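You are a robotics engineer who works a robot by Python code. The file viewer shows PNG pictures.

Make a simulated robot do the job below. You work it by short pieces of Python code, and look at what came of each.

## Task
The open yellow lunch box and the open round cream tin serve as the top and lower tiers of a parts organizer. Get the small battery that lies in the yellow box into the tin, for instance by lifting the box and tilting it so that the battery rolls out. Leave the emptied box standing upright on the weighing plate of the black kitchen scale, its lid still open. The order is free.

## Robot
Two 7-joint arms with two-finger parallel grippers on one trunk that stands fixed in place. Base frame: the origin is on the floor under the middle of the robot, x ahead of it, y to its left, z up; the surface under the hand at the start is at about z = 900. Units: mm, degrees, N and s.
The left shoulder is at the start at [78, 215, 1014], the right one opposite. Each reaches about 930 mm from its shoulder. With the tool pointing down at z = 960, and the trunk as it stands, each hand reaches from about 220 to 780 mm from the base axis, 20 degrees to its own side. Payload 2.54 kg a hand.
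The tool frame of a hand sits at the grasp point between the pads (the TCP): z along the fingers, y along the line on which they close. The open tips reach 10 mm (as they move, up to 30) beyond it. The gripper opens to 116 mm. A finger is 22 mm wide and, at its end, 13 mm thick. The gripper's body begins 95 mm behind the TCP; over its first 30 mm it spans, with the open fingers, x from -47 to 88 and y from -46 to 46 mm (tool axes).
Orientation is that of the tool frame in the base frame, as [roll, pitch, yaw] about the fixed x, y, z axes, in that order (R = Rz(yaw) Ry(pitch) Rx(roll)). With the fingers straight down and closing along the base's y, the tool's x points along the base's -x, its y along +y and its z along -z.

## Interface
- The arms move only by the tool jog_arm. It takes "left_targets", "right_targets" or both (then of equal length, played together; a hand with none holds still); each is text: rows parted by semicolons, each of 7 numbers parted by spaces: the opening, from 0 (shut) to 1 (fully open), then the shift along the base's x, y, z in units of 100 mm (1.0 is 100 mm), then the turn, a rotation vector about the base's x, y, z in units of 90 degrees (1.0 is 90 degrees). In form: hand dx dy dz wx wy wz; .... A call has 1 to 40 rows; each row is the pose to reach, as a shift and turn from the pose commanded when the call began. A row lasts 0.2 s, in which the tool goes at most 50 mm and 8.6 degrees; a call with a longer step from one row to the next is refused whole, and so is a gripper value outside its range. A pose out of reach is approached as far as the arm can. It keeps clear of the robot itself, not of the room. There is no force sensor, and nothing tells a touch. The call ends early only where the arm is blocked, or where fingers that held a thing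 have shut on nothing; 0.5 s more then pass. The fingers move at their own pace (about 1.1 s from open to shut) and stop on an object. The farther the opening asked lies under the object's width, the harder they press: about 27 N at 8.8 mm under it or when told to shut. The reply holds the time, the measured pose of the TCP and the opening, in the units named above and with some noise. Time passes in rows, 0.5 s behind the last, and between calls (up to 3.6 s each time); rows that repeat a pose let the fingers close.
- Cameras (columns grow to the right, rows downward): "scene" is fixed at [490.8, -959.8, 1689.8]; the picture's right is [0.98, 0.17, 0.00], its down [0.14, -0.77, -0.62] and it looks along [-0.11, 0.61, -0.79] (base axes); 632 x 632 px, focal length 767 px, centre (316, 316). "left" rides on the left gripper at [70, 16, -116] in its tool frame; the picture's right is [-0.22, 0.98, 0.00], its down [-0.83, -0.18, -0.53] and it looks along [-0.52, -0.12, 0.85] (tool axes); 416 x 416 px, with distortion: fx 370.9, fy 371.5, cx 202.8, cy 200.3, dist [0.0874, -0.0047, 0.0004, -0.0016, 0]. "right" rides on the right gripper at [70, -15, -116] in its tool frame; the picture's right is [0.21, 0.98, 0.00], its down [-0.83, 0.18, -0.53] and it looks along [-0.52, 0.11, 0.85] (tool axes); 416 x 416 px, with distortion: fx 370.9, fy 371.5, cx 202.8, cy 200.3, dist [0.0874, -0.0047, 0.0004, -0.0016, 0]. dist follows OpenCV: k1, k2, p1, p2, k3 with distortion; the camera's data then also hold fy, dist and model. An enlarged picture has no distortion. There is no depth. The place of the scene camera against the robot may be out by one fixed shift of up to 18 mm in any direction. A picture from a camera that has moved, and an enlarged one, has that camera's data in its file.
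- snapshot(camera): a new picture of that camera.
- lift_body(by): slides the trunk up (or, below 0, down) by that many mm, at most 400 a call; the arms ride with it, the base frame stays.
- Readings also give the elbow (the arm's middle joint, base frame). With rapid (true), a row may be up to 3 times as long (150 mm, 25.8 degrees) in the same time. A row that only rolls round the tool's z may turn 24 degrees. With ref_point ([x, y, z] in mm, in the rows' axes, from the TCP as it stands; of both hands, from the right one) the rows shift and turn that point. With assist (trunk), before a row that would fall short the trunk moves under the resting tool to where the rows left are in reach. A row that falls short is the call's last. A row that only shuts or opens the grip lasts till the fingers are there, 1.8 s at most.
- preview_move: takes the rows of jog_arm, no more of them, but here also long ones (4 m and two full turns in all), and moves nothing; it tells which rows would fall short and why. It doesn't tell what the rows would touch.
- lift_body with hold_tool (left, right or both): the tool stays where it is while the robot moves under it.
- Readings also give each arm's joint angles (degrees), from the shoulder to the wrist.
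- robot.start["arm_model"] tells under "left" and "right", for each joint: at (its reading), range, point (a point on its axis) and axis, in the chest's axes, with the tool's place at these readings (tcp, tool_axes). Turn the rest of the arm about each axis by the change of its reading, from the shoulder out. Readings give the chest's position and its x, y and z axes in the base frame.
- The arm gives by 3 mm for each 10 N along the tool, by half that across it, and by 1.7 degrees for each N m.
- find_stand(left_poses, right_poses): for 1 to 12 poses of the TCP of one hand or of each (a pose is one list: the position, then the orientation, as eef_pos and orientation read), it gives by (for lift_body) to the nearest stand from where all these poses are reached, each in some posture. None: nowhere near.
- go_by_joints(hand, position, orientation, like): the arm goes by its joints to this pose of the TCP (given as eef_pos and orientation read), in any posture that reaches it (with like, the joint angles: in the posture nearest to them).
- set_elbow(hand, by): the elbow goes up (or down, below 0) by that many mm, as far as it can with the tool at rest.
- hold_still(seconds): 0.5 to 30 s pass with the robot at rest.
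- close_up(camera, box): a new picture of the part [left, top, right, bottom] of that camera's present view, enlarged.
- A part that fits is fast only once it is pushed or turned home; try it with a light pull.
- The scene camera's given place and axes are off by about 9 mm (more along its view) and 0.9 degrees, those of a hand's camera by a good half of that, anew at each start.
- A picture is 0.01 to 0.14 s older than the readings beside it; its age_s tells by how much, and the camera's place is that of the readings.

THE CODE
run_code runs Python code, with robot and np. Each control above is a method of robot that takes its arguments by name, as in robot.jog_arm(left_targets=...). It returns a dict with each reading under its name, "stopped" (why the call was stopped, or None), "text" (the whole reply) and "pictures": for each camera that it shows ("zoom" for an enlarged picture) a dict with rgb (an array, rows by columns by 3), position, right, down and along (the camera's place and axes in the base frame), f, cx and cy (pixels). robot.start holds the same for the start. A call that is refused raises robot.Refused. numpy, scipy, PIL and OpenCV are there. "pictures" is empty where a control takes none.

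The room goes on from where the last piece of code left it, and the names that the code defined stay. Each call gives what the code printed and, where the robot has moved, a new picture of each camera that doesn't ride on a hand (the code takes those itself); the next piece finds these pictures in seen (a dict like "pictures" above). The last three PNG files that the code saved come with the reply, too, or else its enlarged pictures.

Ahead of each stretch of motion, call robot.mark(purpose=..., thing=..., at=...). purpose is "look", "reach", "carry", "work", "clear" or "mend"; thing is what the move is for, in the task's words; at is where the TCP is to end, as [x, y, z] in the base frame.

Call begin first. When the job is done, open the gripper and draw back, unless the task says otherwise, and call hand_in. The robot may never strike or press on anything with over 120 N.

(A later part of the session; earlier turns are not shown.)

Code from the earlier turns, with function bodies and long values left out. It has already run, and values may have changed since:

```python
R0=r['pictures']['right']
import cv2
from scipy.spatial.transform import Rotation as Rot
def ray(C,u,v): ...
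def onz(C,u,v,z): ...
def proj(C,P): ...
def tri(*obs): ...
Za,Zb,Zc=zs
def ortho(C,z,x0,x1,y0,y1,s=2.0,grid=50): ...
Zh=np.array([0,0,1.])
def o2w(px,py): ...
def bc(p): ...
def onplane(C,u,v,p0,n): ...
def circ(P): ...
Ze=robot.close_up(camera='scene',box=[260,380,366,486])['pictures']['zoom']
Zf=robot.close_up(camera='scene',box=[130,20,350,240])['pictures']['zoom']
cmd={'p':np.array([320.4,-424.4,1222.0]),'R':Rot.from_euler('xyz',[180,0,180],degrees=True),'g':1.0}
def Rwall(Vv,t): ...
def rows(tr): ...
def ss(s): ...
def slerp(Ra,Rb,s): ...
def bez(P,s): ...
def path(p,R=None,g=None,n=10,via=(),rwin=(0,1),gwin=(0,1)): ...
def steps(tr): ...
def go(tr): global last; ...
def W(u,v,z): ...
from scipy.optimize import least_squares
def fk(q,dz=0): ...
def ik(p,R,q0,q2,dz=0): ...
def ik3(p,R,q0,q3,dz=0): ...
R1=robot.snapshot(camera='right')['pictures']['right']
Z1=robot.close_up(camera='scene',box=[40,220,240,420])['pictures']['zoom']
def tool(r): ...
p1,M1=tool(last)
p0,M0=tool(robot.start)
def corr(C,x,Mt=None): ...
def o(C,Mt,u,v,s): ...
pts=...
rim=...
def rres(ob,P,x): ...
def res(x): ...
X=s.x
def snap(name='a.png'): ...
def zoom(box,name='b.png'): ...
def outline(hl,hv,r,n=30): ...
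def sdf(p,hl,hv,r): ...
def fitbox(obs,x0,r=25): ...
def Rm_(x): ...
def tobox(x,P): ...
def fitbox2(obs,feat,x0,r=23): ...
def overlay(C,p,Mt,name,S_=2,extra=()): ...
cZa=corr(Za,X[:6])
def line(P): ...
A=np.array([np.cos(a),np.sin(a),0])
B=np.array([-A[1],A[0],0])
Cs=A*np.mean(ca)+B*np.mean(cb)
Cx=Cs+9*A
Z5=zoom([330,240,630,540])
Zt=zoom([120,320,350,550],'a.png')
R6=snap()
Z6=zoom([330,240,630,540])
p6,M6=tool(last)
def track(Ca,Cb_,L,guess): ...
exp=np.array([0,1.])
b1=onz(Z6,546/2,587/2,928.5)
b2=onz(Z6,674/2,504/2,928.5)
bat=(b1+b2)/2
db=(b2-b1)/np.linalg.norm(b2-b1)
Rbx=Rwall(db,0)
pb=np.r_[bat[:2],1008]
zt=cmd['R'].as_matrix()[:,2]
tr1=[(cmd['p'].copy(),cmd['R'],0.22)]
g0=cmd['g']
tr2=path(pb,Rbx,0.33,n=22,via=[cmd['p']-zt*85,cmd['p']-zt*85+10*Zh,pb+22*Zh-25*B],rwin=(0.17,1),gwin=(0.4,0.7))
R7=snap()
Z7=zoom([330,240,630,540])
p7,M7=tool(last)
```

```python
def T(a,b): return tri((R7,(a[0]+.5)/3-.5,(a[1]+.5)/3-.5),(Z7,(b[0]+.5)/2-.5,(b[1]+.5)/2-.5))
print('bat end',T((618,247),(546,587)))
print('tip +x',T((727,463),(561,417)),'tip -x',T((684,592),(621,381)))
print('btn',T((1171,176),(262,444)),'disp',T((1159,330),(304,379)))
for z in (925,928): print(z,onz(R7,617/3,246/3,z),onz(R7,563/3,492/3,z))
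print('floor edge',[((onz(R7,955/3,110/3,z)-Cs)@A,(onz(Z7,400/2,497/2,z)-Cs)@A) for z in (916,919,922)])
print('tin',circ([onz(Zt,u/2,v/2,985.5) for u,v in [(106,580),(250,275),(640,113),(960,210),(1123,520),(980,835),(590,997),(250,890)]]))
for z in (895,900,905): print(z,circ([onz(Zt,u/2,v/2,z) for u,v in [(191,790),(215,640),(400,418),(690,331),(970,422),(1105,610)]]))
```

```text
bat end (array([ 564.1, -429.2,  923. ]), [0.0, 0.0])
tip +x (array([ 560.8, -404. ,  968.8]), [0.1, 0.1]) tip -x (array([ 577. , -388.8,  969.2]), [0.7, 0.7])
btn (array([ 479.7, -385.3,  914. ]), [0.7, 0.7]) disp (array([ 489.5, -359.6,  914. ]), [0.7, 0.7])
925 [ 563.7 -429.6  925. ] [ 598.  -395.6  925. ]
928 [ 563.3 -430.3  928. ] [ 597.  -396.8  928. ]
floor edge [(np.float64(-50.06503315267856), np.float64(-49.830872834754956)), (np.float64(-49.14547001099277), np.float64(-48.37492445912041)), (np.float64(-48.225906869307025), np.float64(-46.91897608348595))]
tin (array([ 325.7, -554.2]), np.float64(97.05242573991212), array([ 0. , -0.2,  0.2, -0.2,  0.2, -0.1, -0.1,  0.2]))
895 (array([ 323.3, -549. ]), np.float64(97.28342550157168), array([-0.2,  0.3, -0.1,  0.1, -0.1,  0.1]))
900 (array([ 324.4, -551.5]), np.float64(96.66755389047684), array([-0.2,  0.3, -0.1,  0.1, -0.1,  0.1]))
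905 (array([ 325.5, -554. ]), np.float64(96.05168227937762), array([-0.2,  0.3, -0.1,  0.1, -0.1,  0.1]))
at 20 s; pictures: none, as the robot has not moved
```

```python
def uncorr(C,x,Mt=None):
    D=dict(C); t=x[:3]; R=Rot.from_rotvec(np.radians(x[3:6])).as_matrix()
    if Mt is not None: t=Mt@t; R=Mt@R@Mt.T
    D['position']=C['position']-t
    for k in('right','down','along'): D[k]=R.T@C[k]
    return D
uZ7=uncorr(Z7,X[:6]);uZ6=uncorr(Z6,X[:6]);uR7=uncorr(R7,X[6:12],M7);uR6=uncorr(R6,X[6:12],M6)
print(M7.T@(uR7['position']-p7),M6.T@(uR6['position']-p6),M1.T@(R1['position']-p1),M0.T@(R0['position']-p0))
camT={k:M0.T@R0[k] for k in('right','down','along')}
P_={0:(p0,M0),1:(p1,M1),6:(np.array([528.8,-509.6,958.3]),M6),7:(np.array([581.3,-415.6,1008.2]),M7)}
ks=list(P_)
def unpack(x):
    d={'s':x[:6],'h':x[6:12],'f':x[12:22],'b0':x[22:26],'b1':x[26:30],'dim':x[30:35],'dp':x[35:59].reshape(4,6),'pts':x[59:].reshape(-1,3)}; return d
def pose(d,k):
    e=d['dp'][ks.index(k)]; return P_[k][0]+e[:3],Rot.from_rotvec(np.radians(e[3:])).as_matrix()@P_[k][1]
def hcam(d,k,C):
    p,Mt=pose(d,k); D=dict(C); D['position']=p+Mt@np.array([70,-15,-116.])
    for n in camT: D[n]=Mt@camT[n]
    return corr(D,d['h'],Mt)
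def O_(C,k,u,v,s): return (C,k,(u+.5)/s-.5,(v+.5)/s-.5)
conv=lambda ob:(ob[0],None if ob[1] is None else (0 if ob[1] is M0 else 1),ob[2],ob[3])
pts2={n:[conv(a) for a in pts[n]] for n in pts}
pts2['btn']+=[O_(uR7,7,1171,176,3)]; pts2['d1']+=[O_(uR7,7,1159,330,3)]; pts2['d2']+=[O_(uR7,7,1020,602,3)]
pts2['bat7']=[O_(uR7,7,618,247,3),O_(uZ7,None,546,587,2),O_(uR6,6,57,641,3)]
names2=list(pts2)
rim2=[(0,0,conv(ob)) for s_,ob in rim]
rim2+=[(1,0,O_(uZ7,None,u,v,2)) for u,v in [(222,520),(250,473),(430,365),(900,305),(1040,425),(300,640),(450,798),(530,846)]]
rim2+=[(1,0,O_(uR7,7,u,v,3)) for u,v in [(1190,15),(1050,320),(905,635),(690,936),(500,909),(340,886),(80,130),(97,500)]]
rim2+=[(1,0,O_(uR6,6,u,v,3)) for u,v in [(20,78),(490,208),(560,262),(606,350),(605,450),(575,590),(470,1010),(430,1150),(385,1215)]]
rim2+=[(0,1,O_(Z1,None,u,v,2)) for u,v in [(1030,770),(1260,858),(900,815),(820,920)]]+[(0,1,O_(Ze,None,400,22,1.5)),(0,1,O_(Zb,0,590,5,2)),(0,1,O_(Zb,0,370,535,2))]
rim2+=[(1,1,O_(uZ7,None,400,497,2)),(1,1,O_(uR7,7,955,110,3)),(1,1,O_(uR7,7,245,200,3)),(1,1,O_(uZ6,None,600,366,2))]
def res2(x):
    d=unpack(x); cache={}
    def cam(ob):
        key=(id(ob[0]),ob[1])
        if key not in cache: cache[key]=corr(ob[0],d['s']) if ob[1] is None else hcam(d,ob[1],ob[0])
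        return cache[key]
    def rr(ob,P): C=cam(ob); return (proj(C,P)[0]-np.array(ob[2:]))/C['f']/(0.0008 if ob[1] is None else 0.0035)
    r=[d['s'][:3]/9,d['s'][3:]/0.6,d['h'][:3]/3,d['h'][3:]/0.35,d['dp'][:,:3]/1.0,d['dp'][:,3:]/0.2]
    zt1,zt0,xp,y3,z3,y2,z2,y1,z1,hw=d['f']
    F={1:(R1,Z1,0,0,[((708,459),(480,841),(hw,15.5,zt1)),((668,570),(564,776),(-hw,15.5,zt1)),((482,411),(648,905),(hw,-15.5,zt1)),((815,559),(412,680),(xp,y3,z3)),((355,465),(711,797),(xp,-y3,z3)),((855,680),(406,548),(xp,y2,z2)),((302,574),(717,665),(xp,-y2,z2)),((921,856),(401,413),(xp,y1,z1)),((221,734),(724,535),(xp,-y1,z1))]),
       7:(uR7,uZ7,3.6,0,[((727,463),(561,417),(hw,15.5,zt1)),((684,592),(621,381),(-hw,15.5,zt1)),((841,566),(538,326),(xp,y3,z3)),((324,460),(703,487),(xp,-y3,z3)),((264,567),(720,431),(xp,-y2,z2)),((174,726),(738,373),(xp,-y1,z1))]),
       6:(uR6,uZ6,-12.6,-1.5,[((712,549),(388,820),(xp,y3,z3)),((464,495),(478,748),(xp,-y3,z3)),((739,668),(354,764),(xp,y2,z2)),((431,607),(449,686),(xp,-y2,z2)),((777,843),(320,706),(xp,y1,z1)),((383,777),(419,621),(xp,-y1,z1))])}
    for k,(Rc,Zc_,dy,dz,L) in F.items():
        p,Mt=pose(d,k)
        for a,b,P in L:
            Pw=p+Mt@(np.array(P)+[0,np.sign(P[1])*dy,dz]); r+=[rr(O_(Rc,k,*a,3),Pw)/1.5,rr(O_(Zc_,None,*b,2),Pw)]
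    p,Mt=pose(d,0)
    for ob,P in [(O_(Zf,None,459,461,1.5),(hw,58.5,zt0)),(O_(Zf,None,555,468,1.5),(-hw,58.5,zt0)),(O_(R0,0,692,394,2),(hw,58.5,zt0)),(O_(R0,0,645,482,2),(-hw,58.5,zt0)),(O_(R0,0,62,264,2),(hw,-58.5,zt0)),(O_(R0,0,65,367,2),(-hw,-58.5,zt0))]:
        r.append(rr(ob,p+Mt@np.array(P))/2)
    r.append([(zt0-10)/1,(zt1-29.5)/1])
    hl,hv,rad,dep,ins=d['dim']
    for b,fl,ob in rim2:
        bb=d['b1'] if b else d['b0']; q=Rot.from_euler('z',-bb[3],degrees=True).apply(onz(cam(ob),ob[2],ob[3],bb[2]-fl*dep)-bb[:3])
        r.append([(sdf(q,hl,hv,rad)+fl*ins)/0.8])
    for i,n in enumerate(names2):
        for ob in pts2[n]: r.append(rr(ob,d['pts'][i])/(2 if n in('bat','batnub') else 1))
    return np.concatenate([np.ravel(a) for a in r])
x0=np.r_[X[:22],329,-542.7,1027.8,-16.4,584,-419,960,44.6,103.7,67.4,23,40,11,np.zeros(24),X[28:],564,-429,927]
s2=least_squares(res2,x0,loss='soft_l1',max_nfev=30); d2=unpack(s2.x); cov=np.linalg.inv(s2.jac.T@s2.jac)
print('rms',np.sqrt(np.mean(s2.fun**2)),np.abs(s2.fun).max())
for k in d2: print(k,d2[k])
g=np.zeros(len(x0)); g[35+18+2]=1; g[12]=-1; g[-1]=-1
print('tip over battery axis',1008.2+g@s2.x,np.sqrt(g@cov@g))
g[-1]=0; g[28]=-1; g[33]=1
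print('tip over floor',1008.2+g@s2.x,np.sqrt(g@cov@g))
```

```text
[  70.3  -14.1 -113.6] [  70.8  -15.4 -114.3] [  68.3  -15.8 -115.7] [  69.5  -13.9 -115. ]
rms 0.4723167068090372 2.417179122425861
s [10.7 13.  -5.4 -0.2  1.2  0.2]
h [ 2.7  3.2  1.9  0.  -0.1 -0.4]
f [ 29.6   9.5  12.   27.8   3.   28.3 -21.4  28.8 -45.6  10.8]
b0 [ 329.1 -542.9 1026.5  -16. ]
b1 [ 584.9 -419.   960.4   45.4]
dim [104.2  68.1  24.1  39.   11.4]
dp [[-0.2  0.5 -0.   0.2 -0.  -0. ]
 [ 0.5 -0.   0.5  0.  -0.1  0. ]
 [-0.3 -0.6 -0.1  0.  -0.  -0. ]
 [-0.   0.  -0.3 -0.1 -0.   0. ]]
pts [[ 305.8 -536.   995. ]
 [ 352.  -548.   994.2]
 [ 480.2 -388.1  919.1]
 [ 489.4 -362.2  918.6]
 [ 532.2 -319.7  918. ]
 [ 549.1 -337.1  918.1]
 [ 506.2 -379.   917.8]
 [ 644.7 -473.8  917.9]
 [ 340.1 -448.5 1010.9]
 [ 369.1 -456.2 1011.6]
 [ 563.7 -431.3  928.2]]
tip over battery axis 50.092667120500664 2.295935598682443
tip over floor 56.95631204657684 1.8543292745122513
at 20 s; pictures: none, as the robot has not moved
```

```python
X=X.copy(); Xold=X.copy(); X[:12]=s2.x[:12]
pbg=np.array([580.6,-414.5,953.7])
robot.mark(purpose='reach',thing='small battery',at=pbg.tolist())
tr=path(pbg,Rbx,0.24,n=6,gwin=(0.3,1)); tr.append((pbg,Rbx,0.04))
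go(tr)
R8=snap(); Z8=zoom([410,290,550,430]); p8,M8=tool(last)
```

```text
stopped None | cmd [ 580.6 -414.5  953.7] [ 180.     0.  -135.2]
t: 21.6
right_eef_pos: [582.1, -415.2, 952.8]
right_orientation: [179.8, 0.1, -135.0]
right_finger_gap: 13.8
right_joint angles: [111.7, -16.6, 94.0, 75.7, 70.4, 97.5, 75.3]
right_elbow: [396.6, -134.6, 1138.7]
right joints allow a turn about the tool's z of: [100.0, -270.0]
trunk travel left (down, up): [-250.0, 39.0]
chest position: [47.2, -0.3, 1013.6]
chest axes: [[1.0, 0.0, 0.0], [0.0, 1.0, 0.0], [0.0, 0.0, 1.0]]
at 22 s; pictures: scene, a.png, b.png
```

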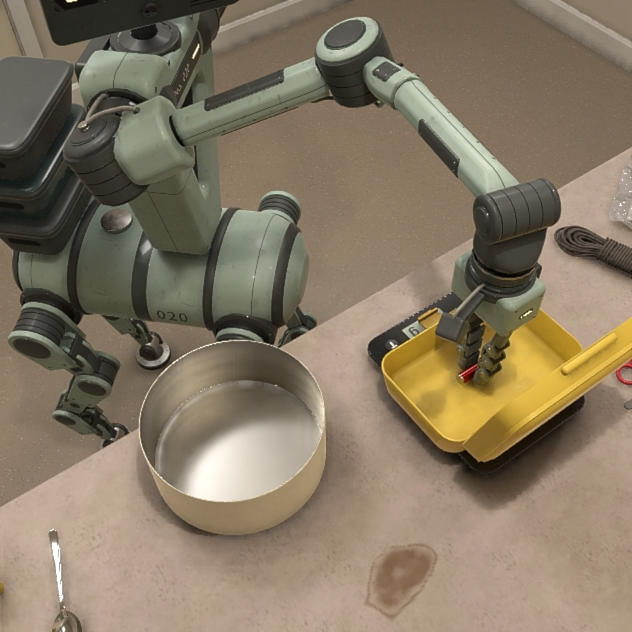

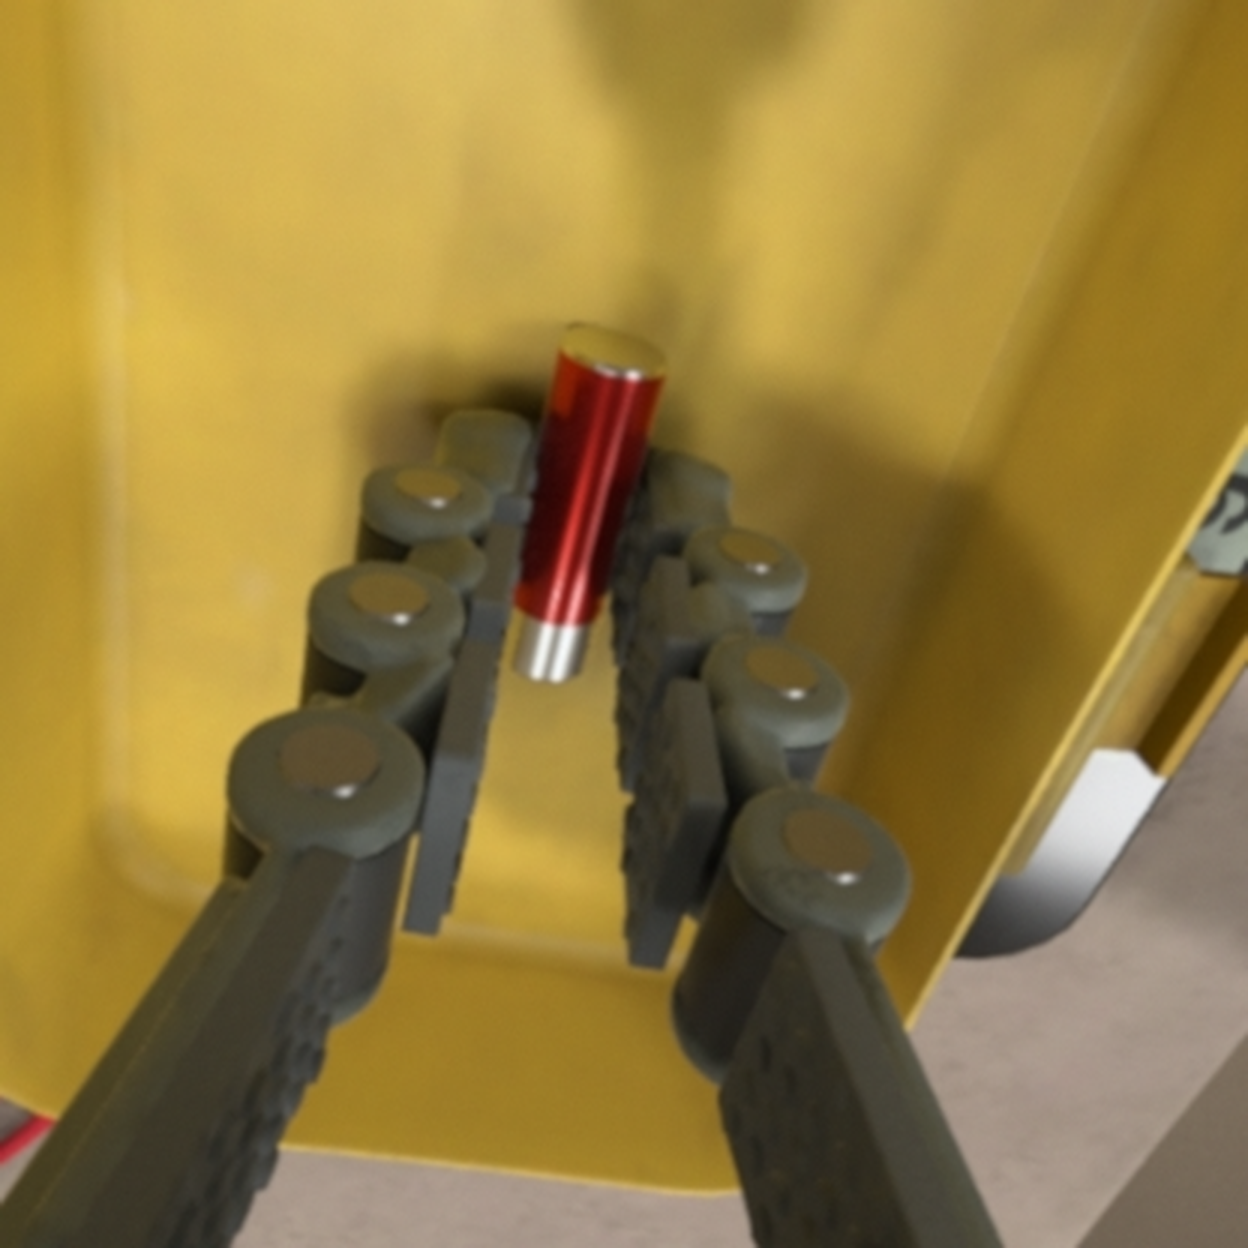

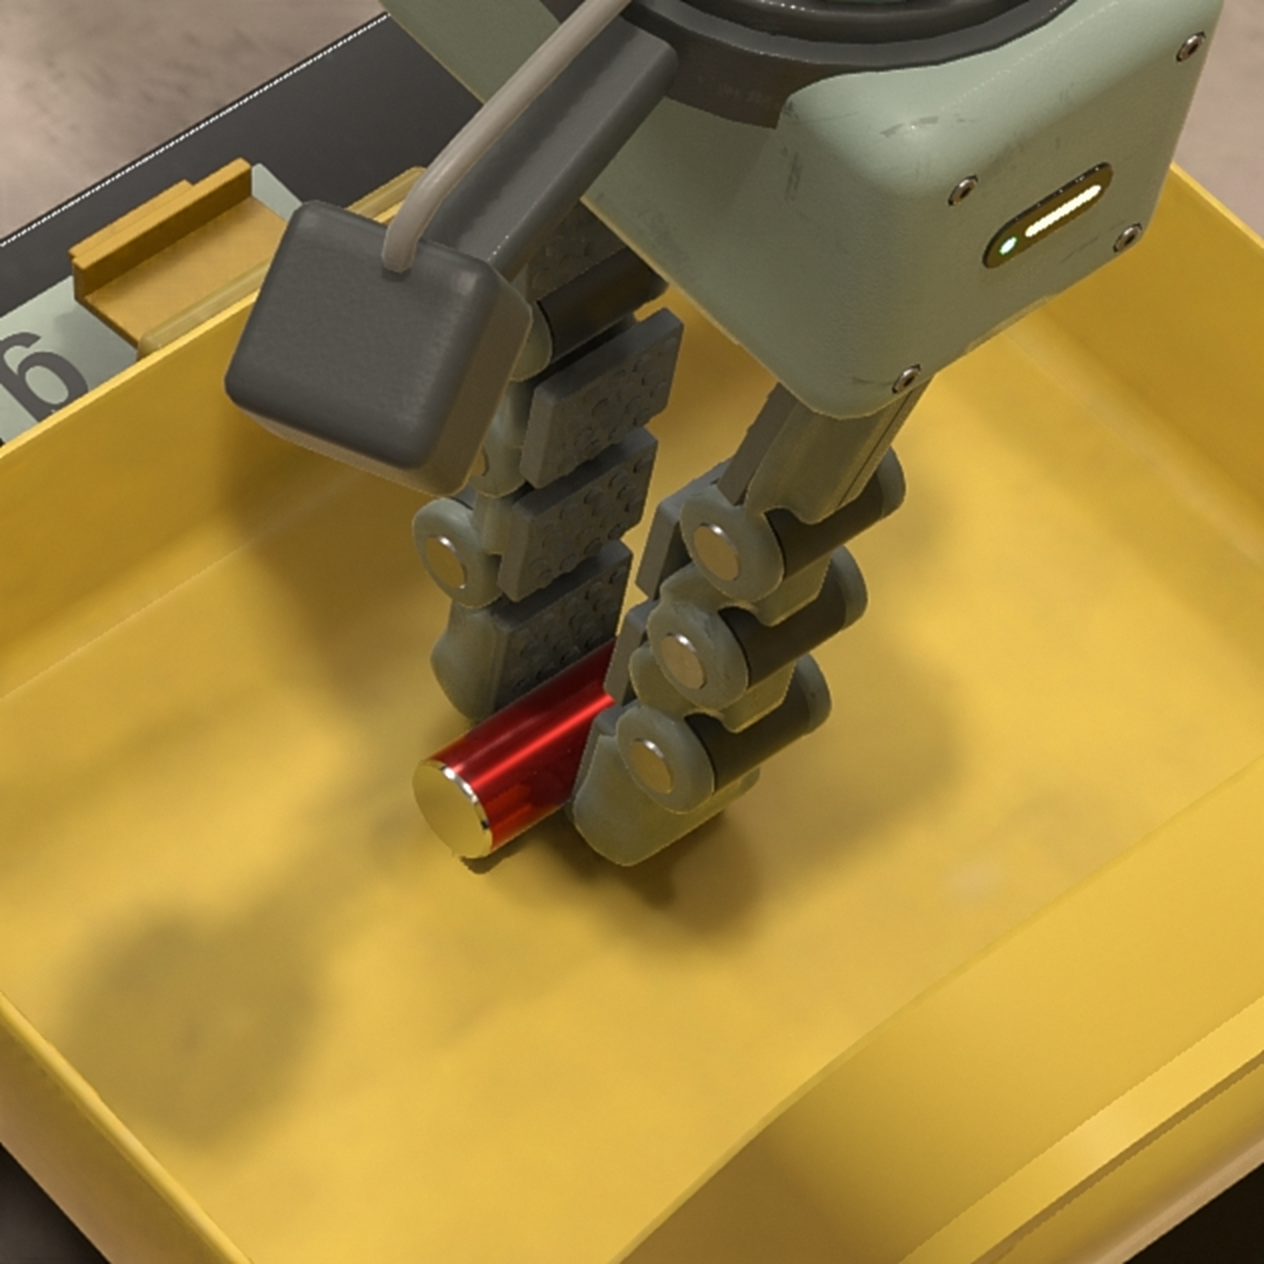

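```python
Zt2=corr(uncorr(Zt,Xold[:6]),X[:6])
tc,tr_,_=circ([onz(Zt2,u/2,v/2,985) for u,v in [(106,580),(250,275),(640,113),(960,210),(1123,520),(980,835),(590,997),(250,890)]]); print(tc,tr_)
zz=np.arange(895,912,.5); er=[np.linalg.norm(circ([onz(Zt2,u/2,v/2,z) for u,v in [(191,790),(215,640),(400,418),(690,331),(970,422),(1105,610)]])[0]-tc) for z in zz]
zf=zz[np.argmin(er)]; print('tin floor',zf)
pt=np.r_[tc,zf+32.3+0.5]; s0=cmd['p']
trb=path(pt,n=20,via=[np.r_[s0[:2],1060],np.r_[s0[:2]+.1*(tc-s0[:2]),1080],np.r_[tc+.05*(s0[:2]-tc),1090],np.r_[tc,1100]])
print(steps(trb)); ok=True
for p,R,g in trb:
    rr_=np.linalg.norm(p[:2]-tc); print(p,round(rr_),round(p[2]-32.3))
    if abs(rr_-97)<35 and p[2]-32.3<1005: ok=False
pv=robot.preview_move(right_targets=rows(trb))['text']; print(pv,ok)
if ok and pv=='every row is in reach' and 900<=zf<=908:
    robot.mark(purpose='carry',thing='small battery',at=pt.tolist())
    go(trb)
    R9=snap(); Z9=zoom([120,320,350,550]); p9,M9=tool(last)
```

```text
[ 326.1 -554.1] 97.35256692949017
tin floor 905.5
(np.float64(38.64164572804352), np.float64(0.0))
[ 580.6 -414.5  957.5] 290 925
[ 580.4 -414.6  967.9] 290 936
[ 579.3 -415.2  983. ] 289 951
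[ 576.3 -416.9 1000.5] 285 968
[ 569.6 -420.5 1018.4] 278 986
[ 557.6 -427.1 1035.2] 264 1003
[ 539.  -437.3 1049.7] 243 1017
[ 513.7 -451.2 1061.4] 214 1029
[ 483.  -468.1 1069.9] 179 1038
[ 449.4 -486.5 1074.8] 141 1042
[ 416.1 -504.8 1075.6] 103 1043
[ 386.4 -521.1 1071.7] 69 1039
[ 362.5 -534.2 1062.7] 41 1030
[ 345.5 -543.5 1048.2] 22 1016
[ 334.9 -549.3 1028.7] 10 996
[ 329.3 -552.4 1005.6] 4 973
[ 327.  -553.7  981.5] 1 949
[ 326.3 -554.1  959.6] 0 927
[ 326.2 -554.1  944.1] 0 912
[ 326.1 -554.1  938.3] 0 906
every row is in reach True
stopped None | cmd [ 326.1 -554.1  938.3] [ 180.     0.  -135.2]
t: 26.0
right_eef_pos: [327.1, -552.9, 937.3]
right_orientation: [179.8, 0.1, -135.0]
right_finger_gap: 13.8
right_joint angles: [124.6, -2.9, 91.6, 105.6, 56.4, 81.8, 35.4]
right_elbow: [368.6, -216.5, 1211.3]
right joints allow a turn about the tool's z of: [150.0, -250.0]
trunk travel left (down, up): [-250.0, 39.0]
chest position: [47.2, -0.3, 1013.6]
chest axes: [[1.0, 0.0, -0.0001], [0.0, 1.0, 0.0], [0.0001, 0.0, 1.0]]
at 26 s; pictures: scene, a.png, b.png
```

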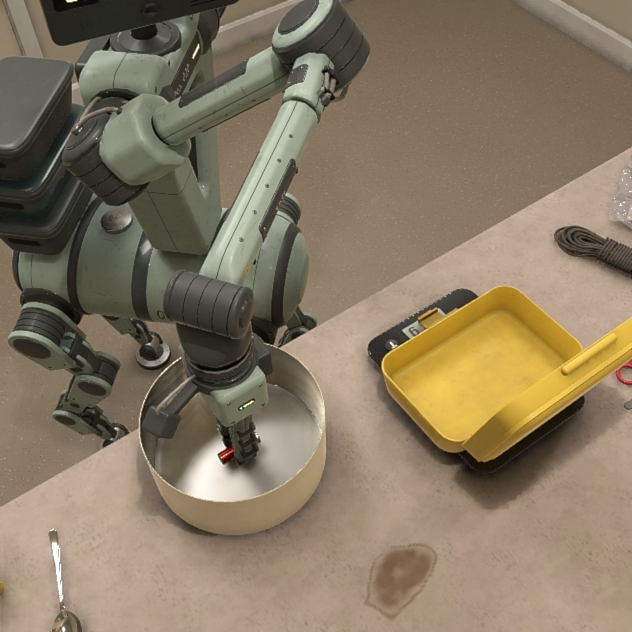

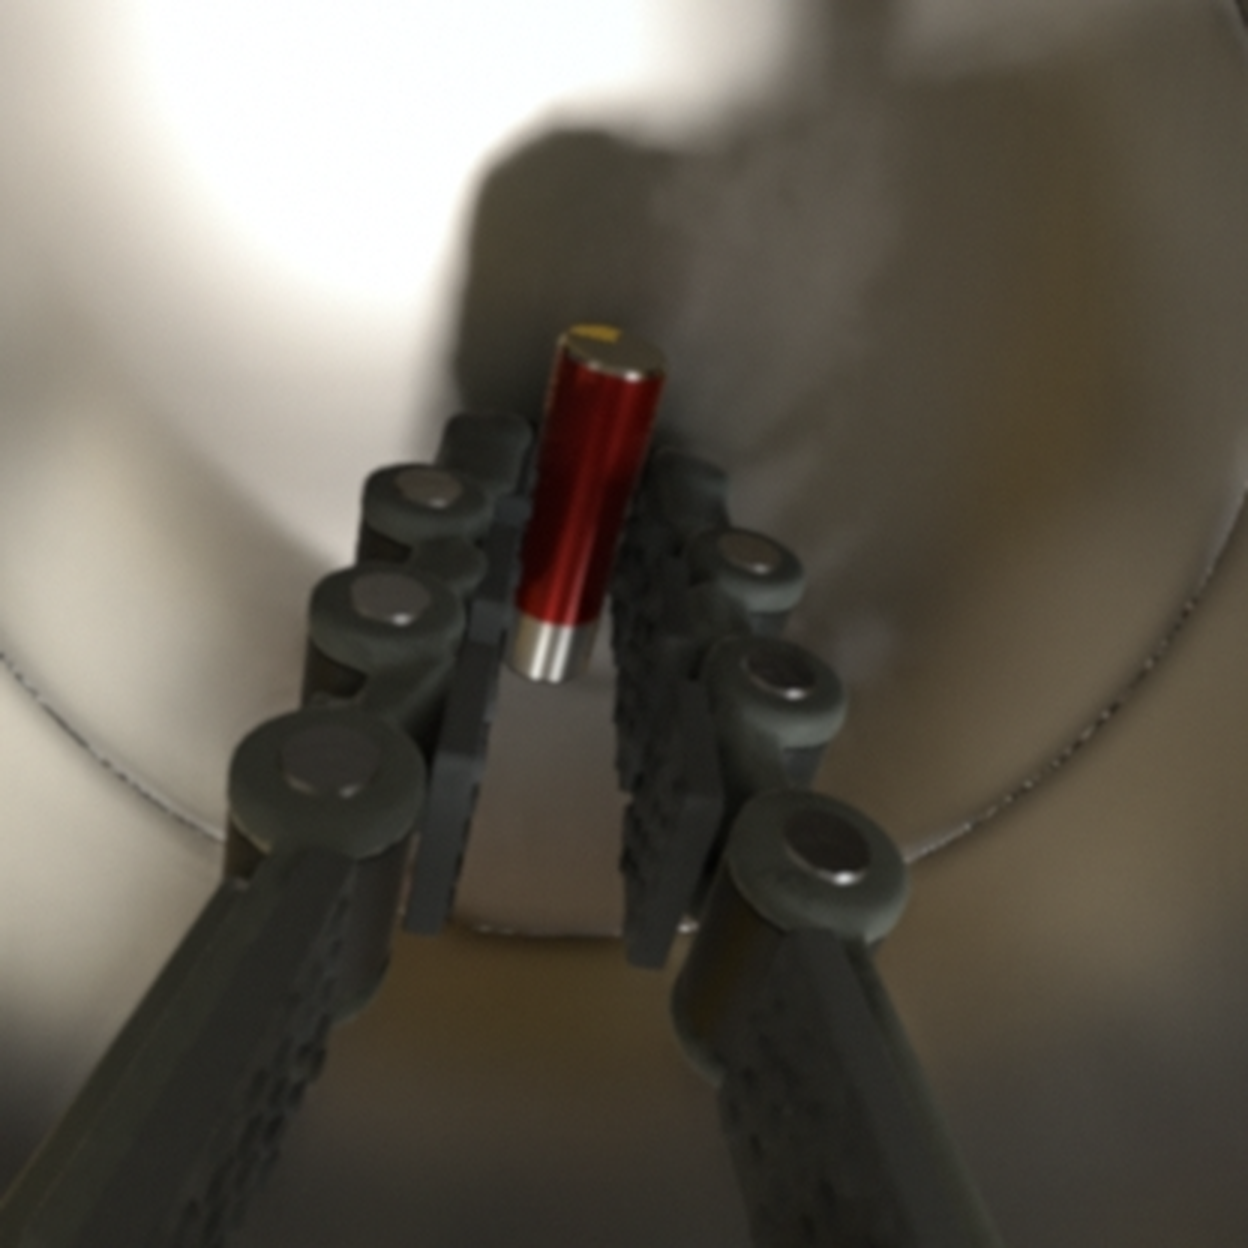

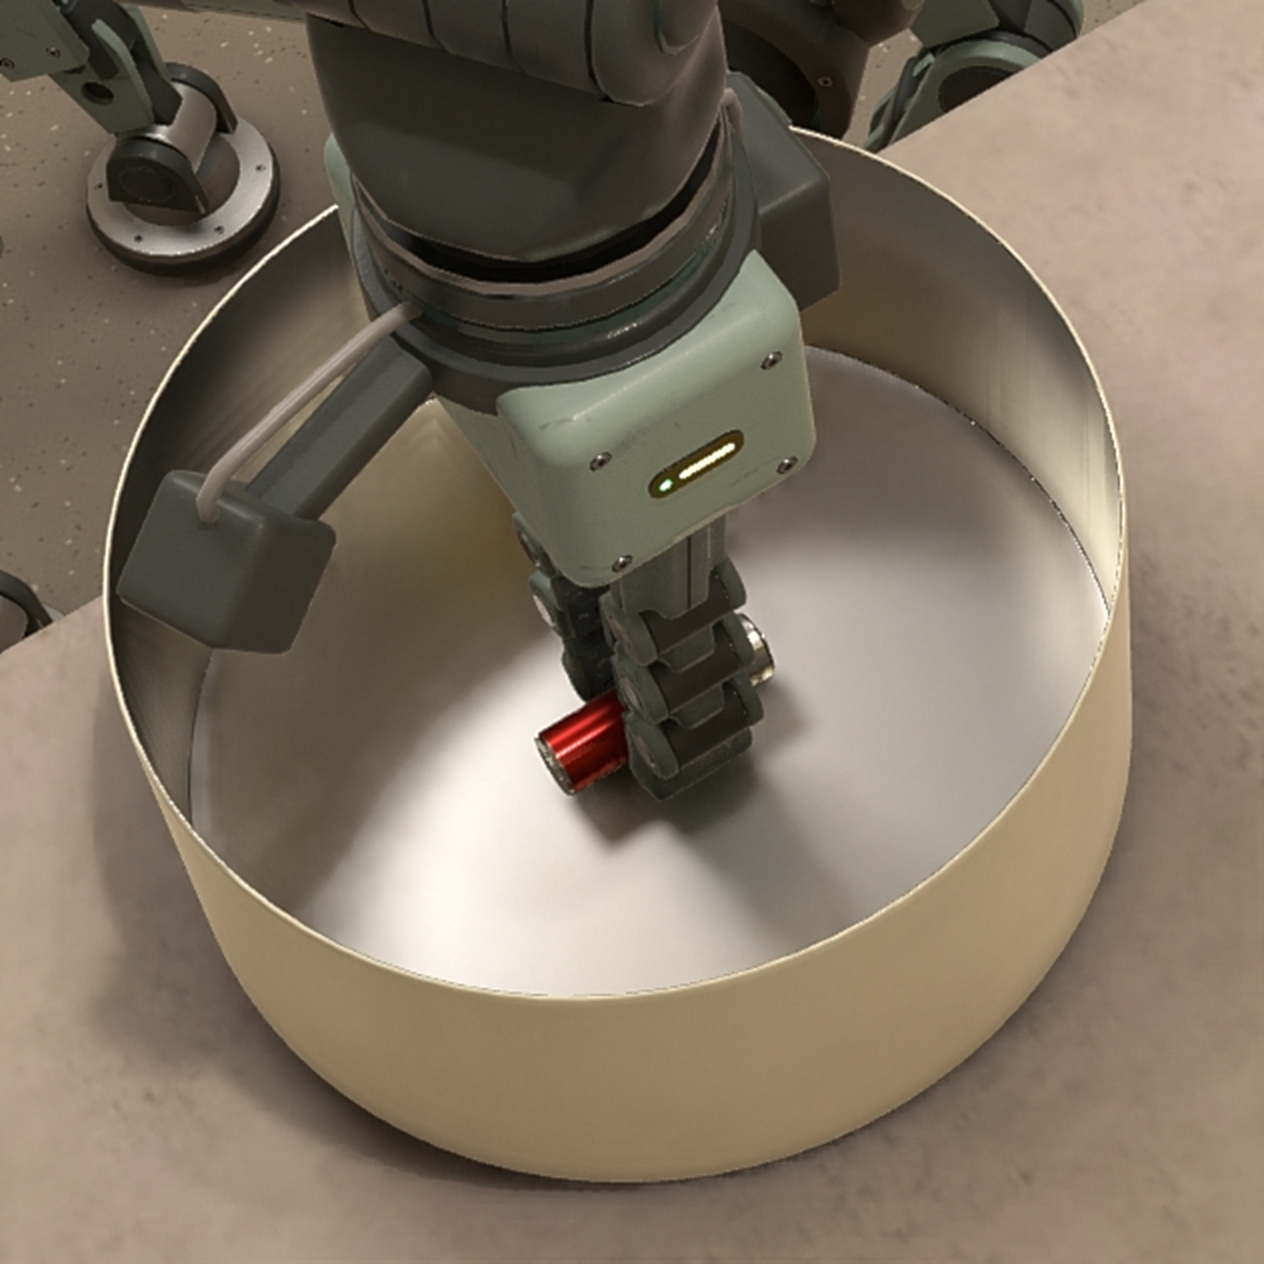

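```python
for z in (899,902,905,908): print(z,circ([onz(R9,u/3,v/3,z) for u,v in [(5,658),(110,765),(215,837),(520,933),(960,832),(1105,717),(1190,607),(1240,35)]]))
pend=cmd['p']+np.array([0,25,175.])
cmd_g=cmd['g']; cmd['g']=0.3
tre=path(pend,g=1.0,n=9,via=[cmd['p']+130*Zh],gwin=(0.45,1)); cmd['g']=cmd_g
print(steps(tre),robot.preview_move(right_targets=rows(tre))['text'])
```

```text
899 (array([ 328.7, -548.9]), np.float64(99.93718539794845), array([ 0.2,  0. , -0.1, -0.1, -0.2,  0.1,  0.2, -0.2]))
902 (array([ 327.9, -550.1]), np.float64(97.98444389442497), array([ 0.2,  0. , -0.1, -0.1, -0.2,  0.1,  0.2, -0.2]))
905 (array([ 327. , -551.4]), np.float64(96.03170239090134), array([ 0.2,  0. , -0.1, -0.1, -0.2,  0.1,  0.2, -0.2]))
908 (array([ 326.1, -552.6]), np.float64(94.07896088737849), array([ 0.2,  0. , -0.1, -0.1, -0.2,  0.1,  0.2, -0.2]))
(np.float64(32.05828224037218), np.float64(0.0)) every row is in reach
at 26 s; pictures: scene
```

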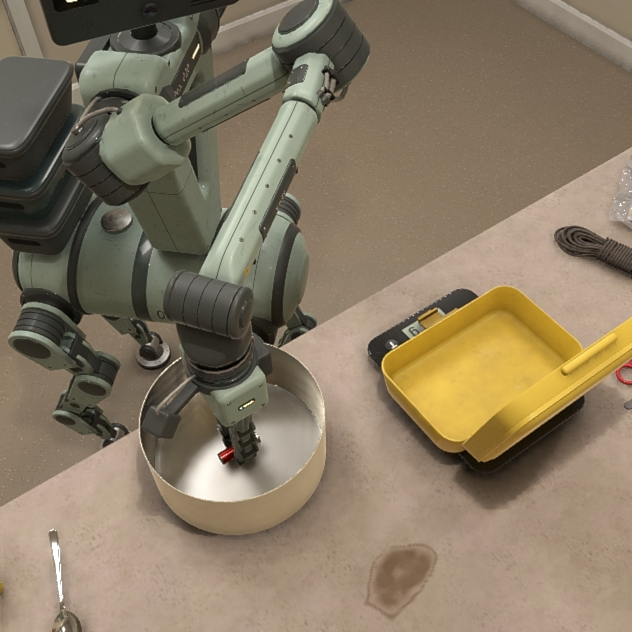

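```python
robot.mark(purpose='clear',thing='small battery',at=pend.tolist())
go([(cmd['p'].copy(),cmd['R'],0.3)]+tre)
R10=snap(); Z10=zoom([120,130,632,632])
```

```text
stopped None | cmd [ 326.1 -529.1 1113.3] [ 180.     0.  -135.2]
t: 29.1
right_eef_pos: [324.8, -529.6, 1113.4]
right_orientation: [179.8, 0.0, -135.1]
right_finger_gap: 115.6
right_joint angles: [134.6, -5.6, 79.7, 88.6, 44.7, 102.4, 42.8]
right_elbow: [326.1, -199.7, 1264.3]
right joints allow a turn about the tool's z of: [140.0, -240.0]
trunk travel left (down, up): [-250.0, 39.0]
chest position: [47.2, -0.3, 1014.1]
chest axes: [[1.0, 0.0, 0.0], [0.0, 1.0, 0.0], [0.0, 0.0, 1.0]]
at 29 s; pictures: scene, a.png, b.png
```

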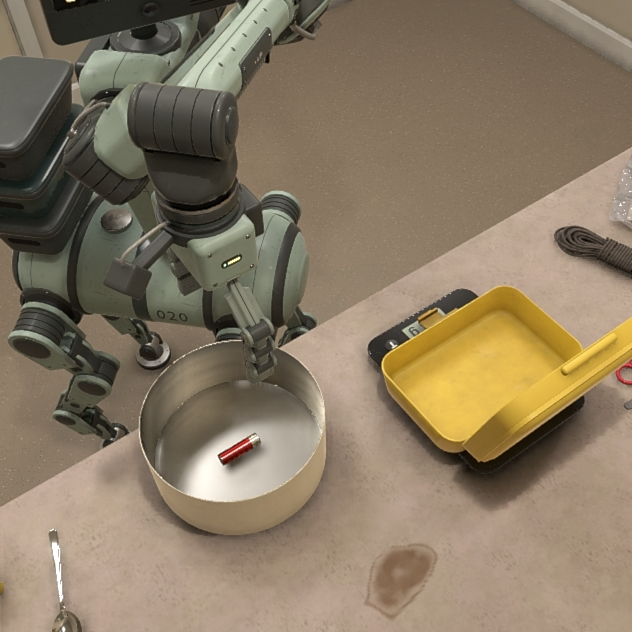

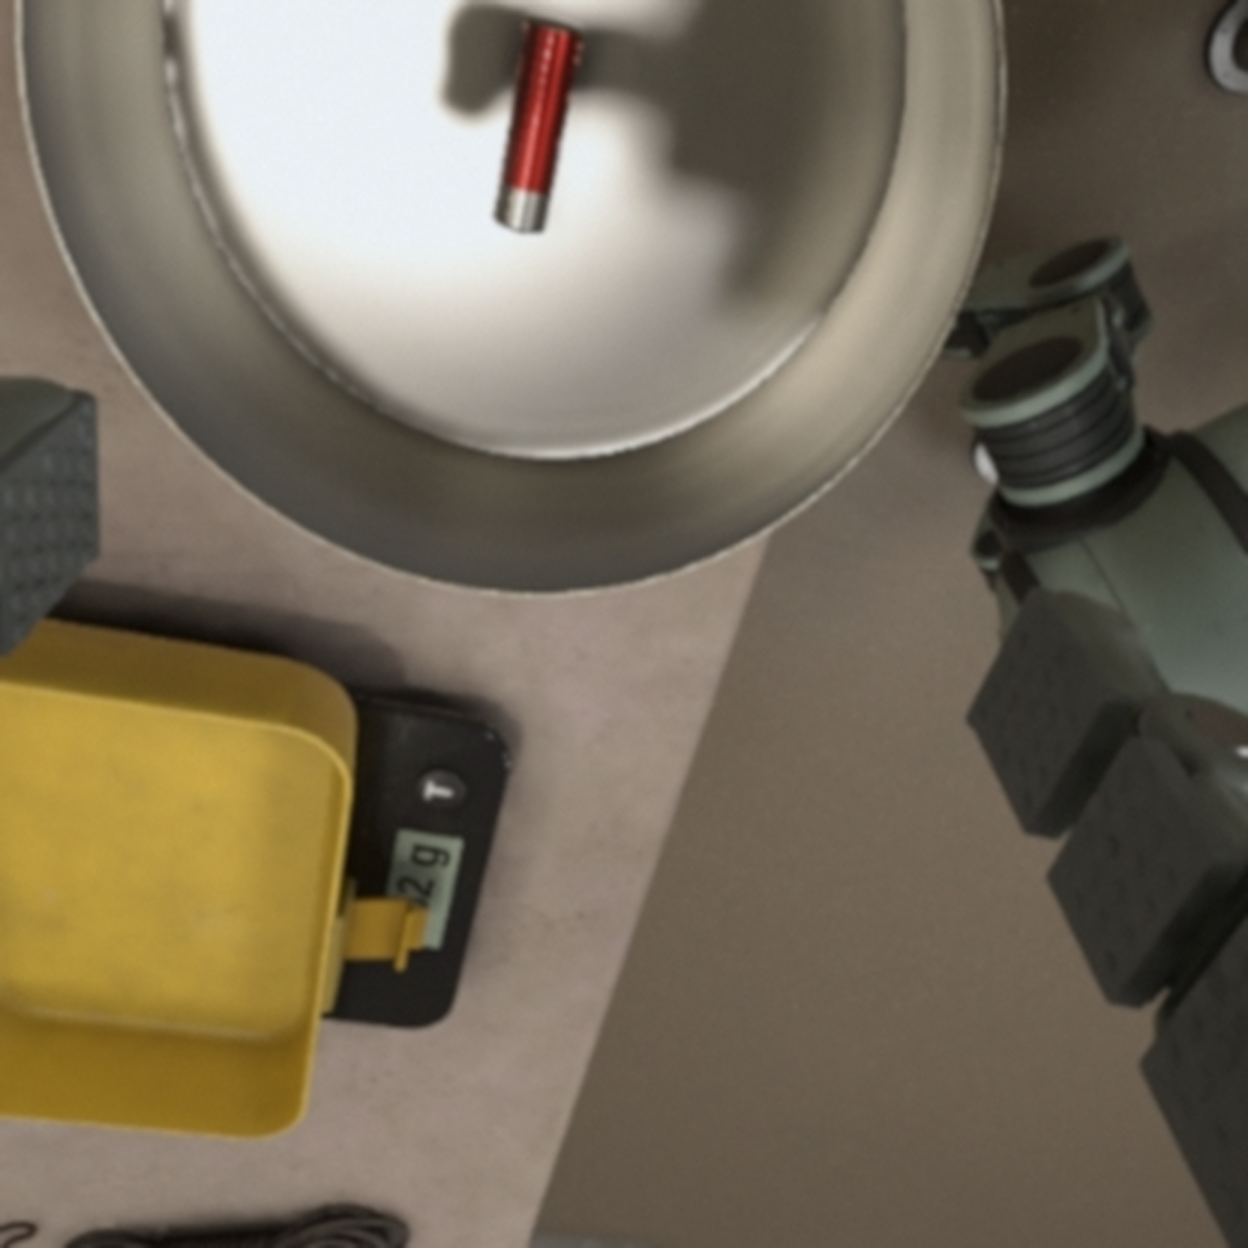

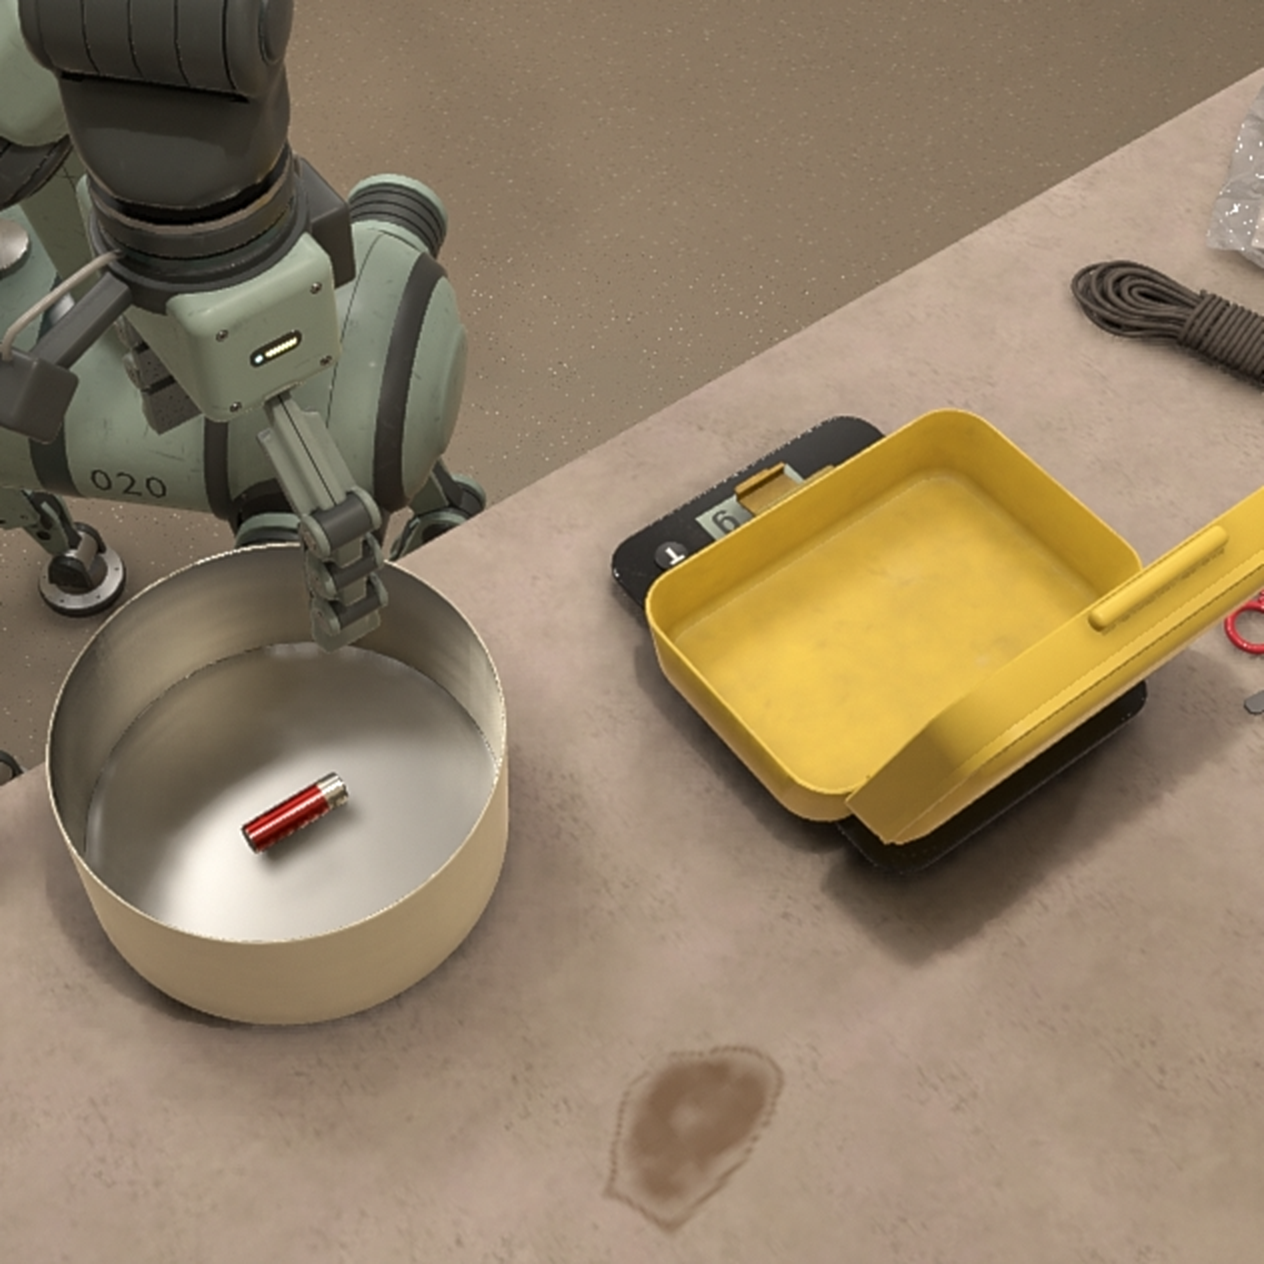

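Request:
hand_in()

```text
Handed in.
```

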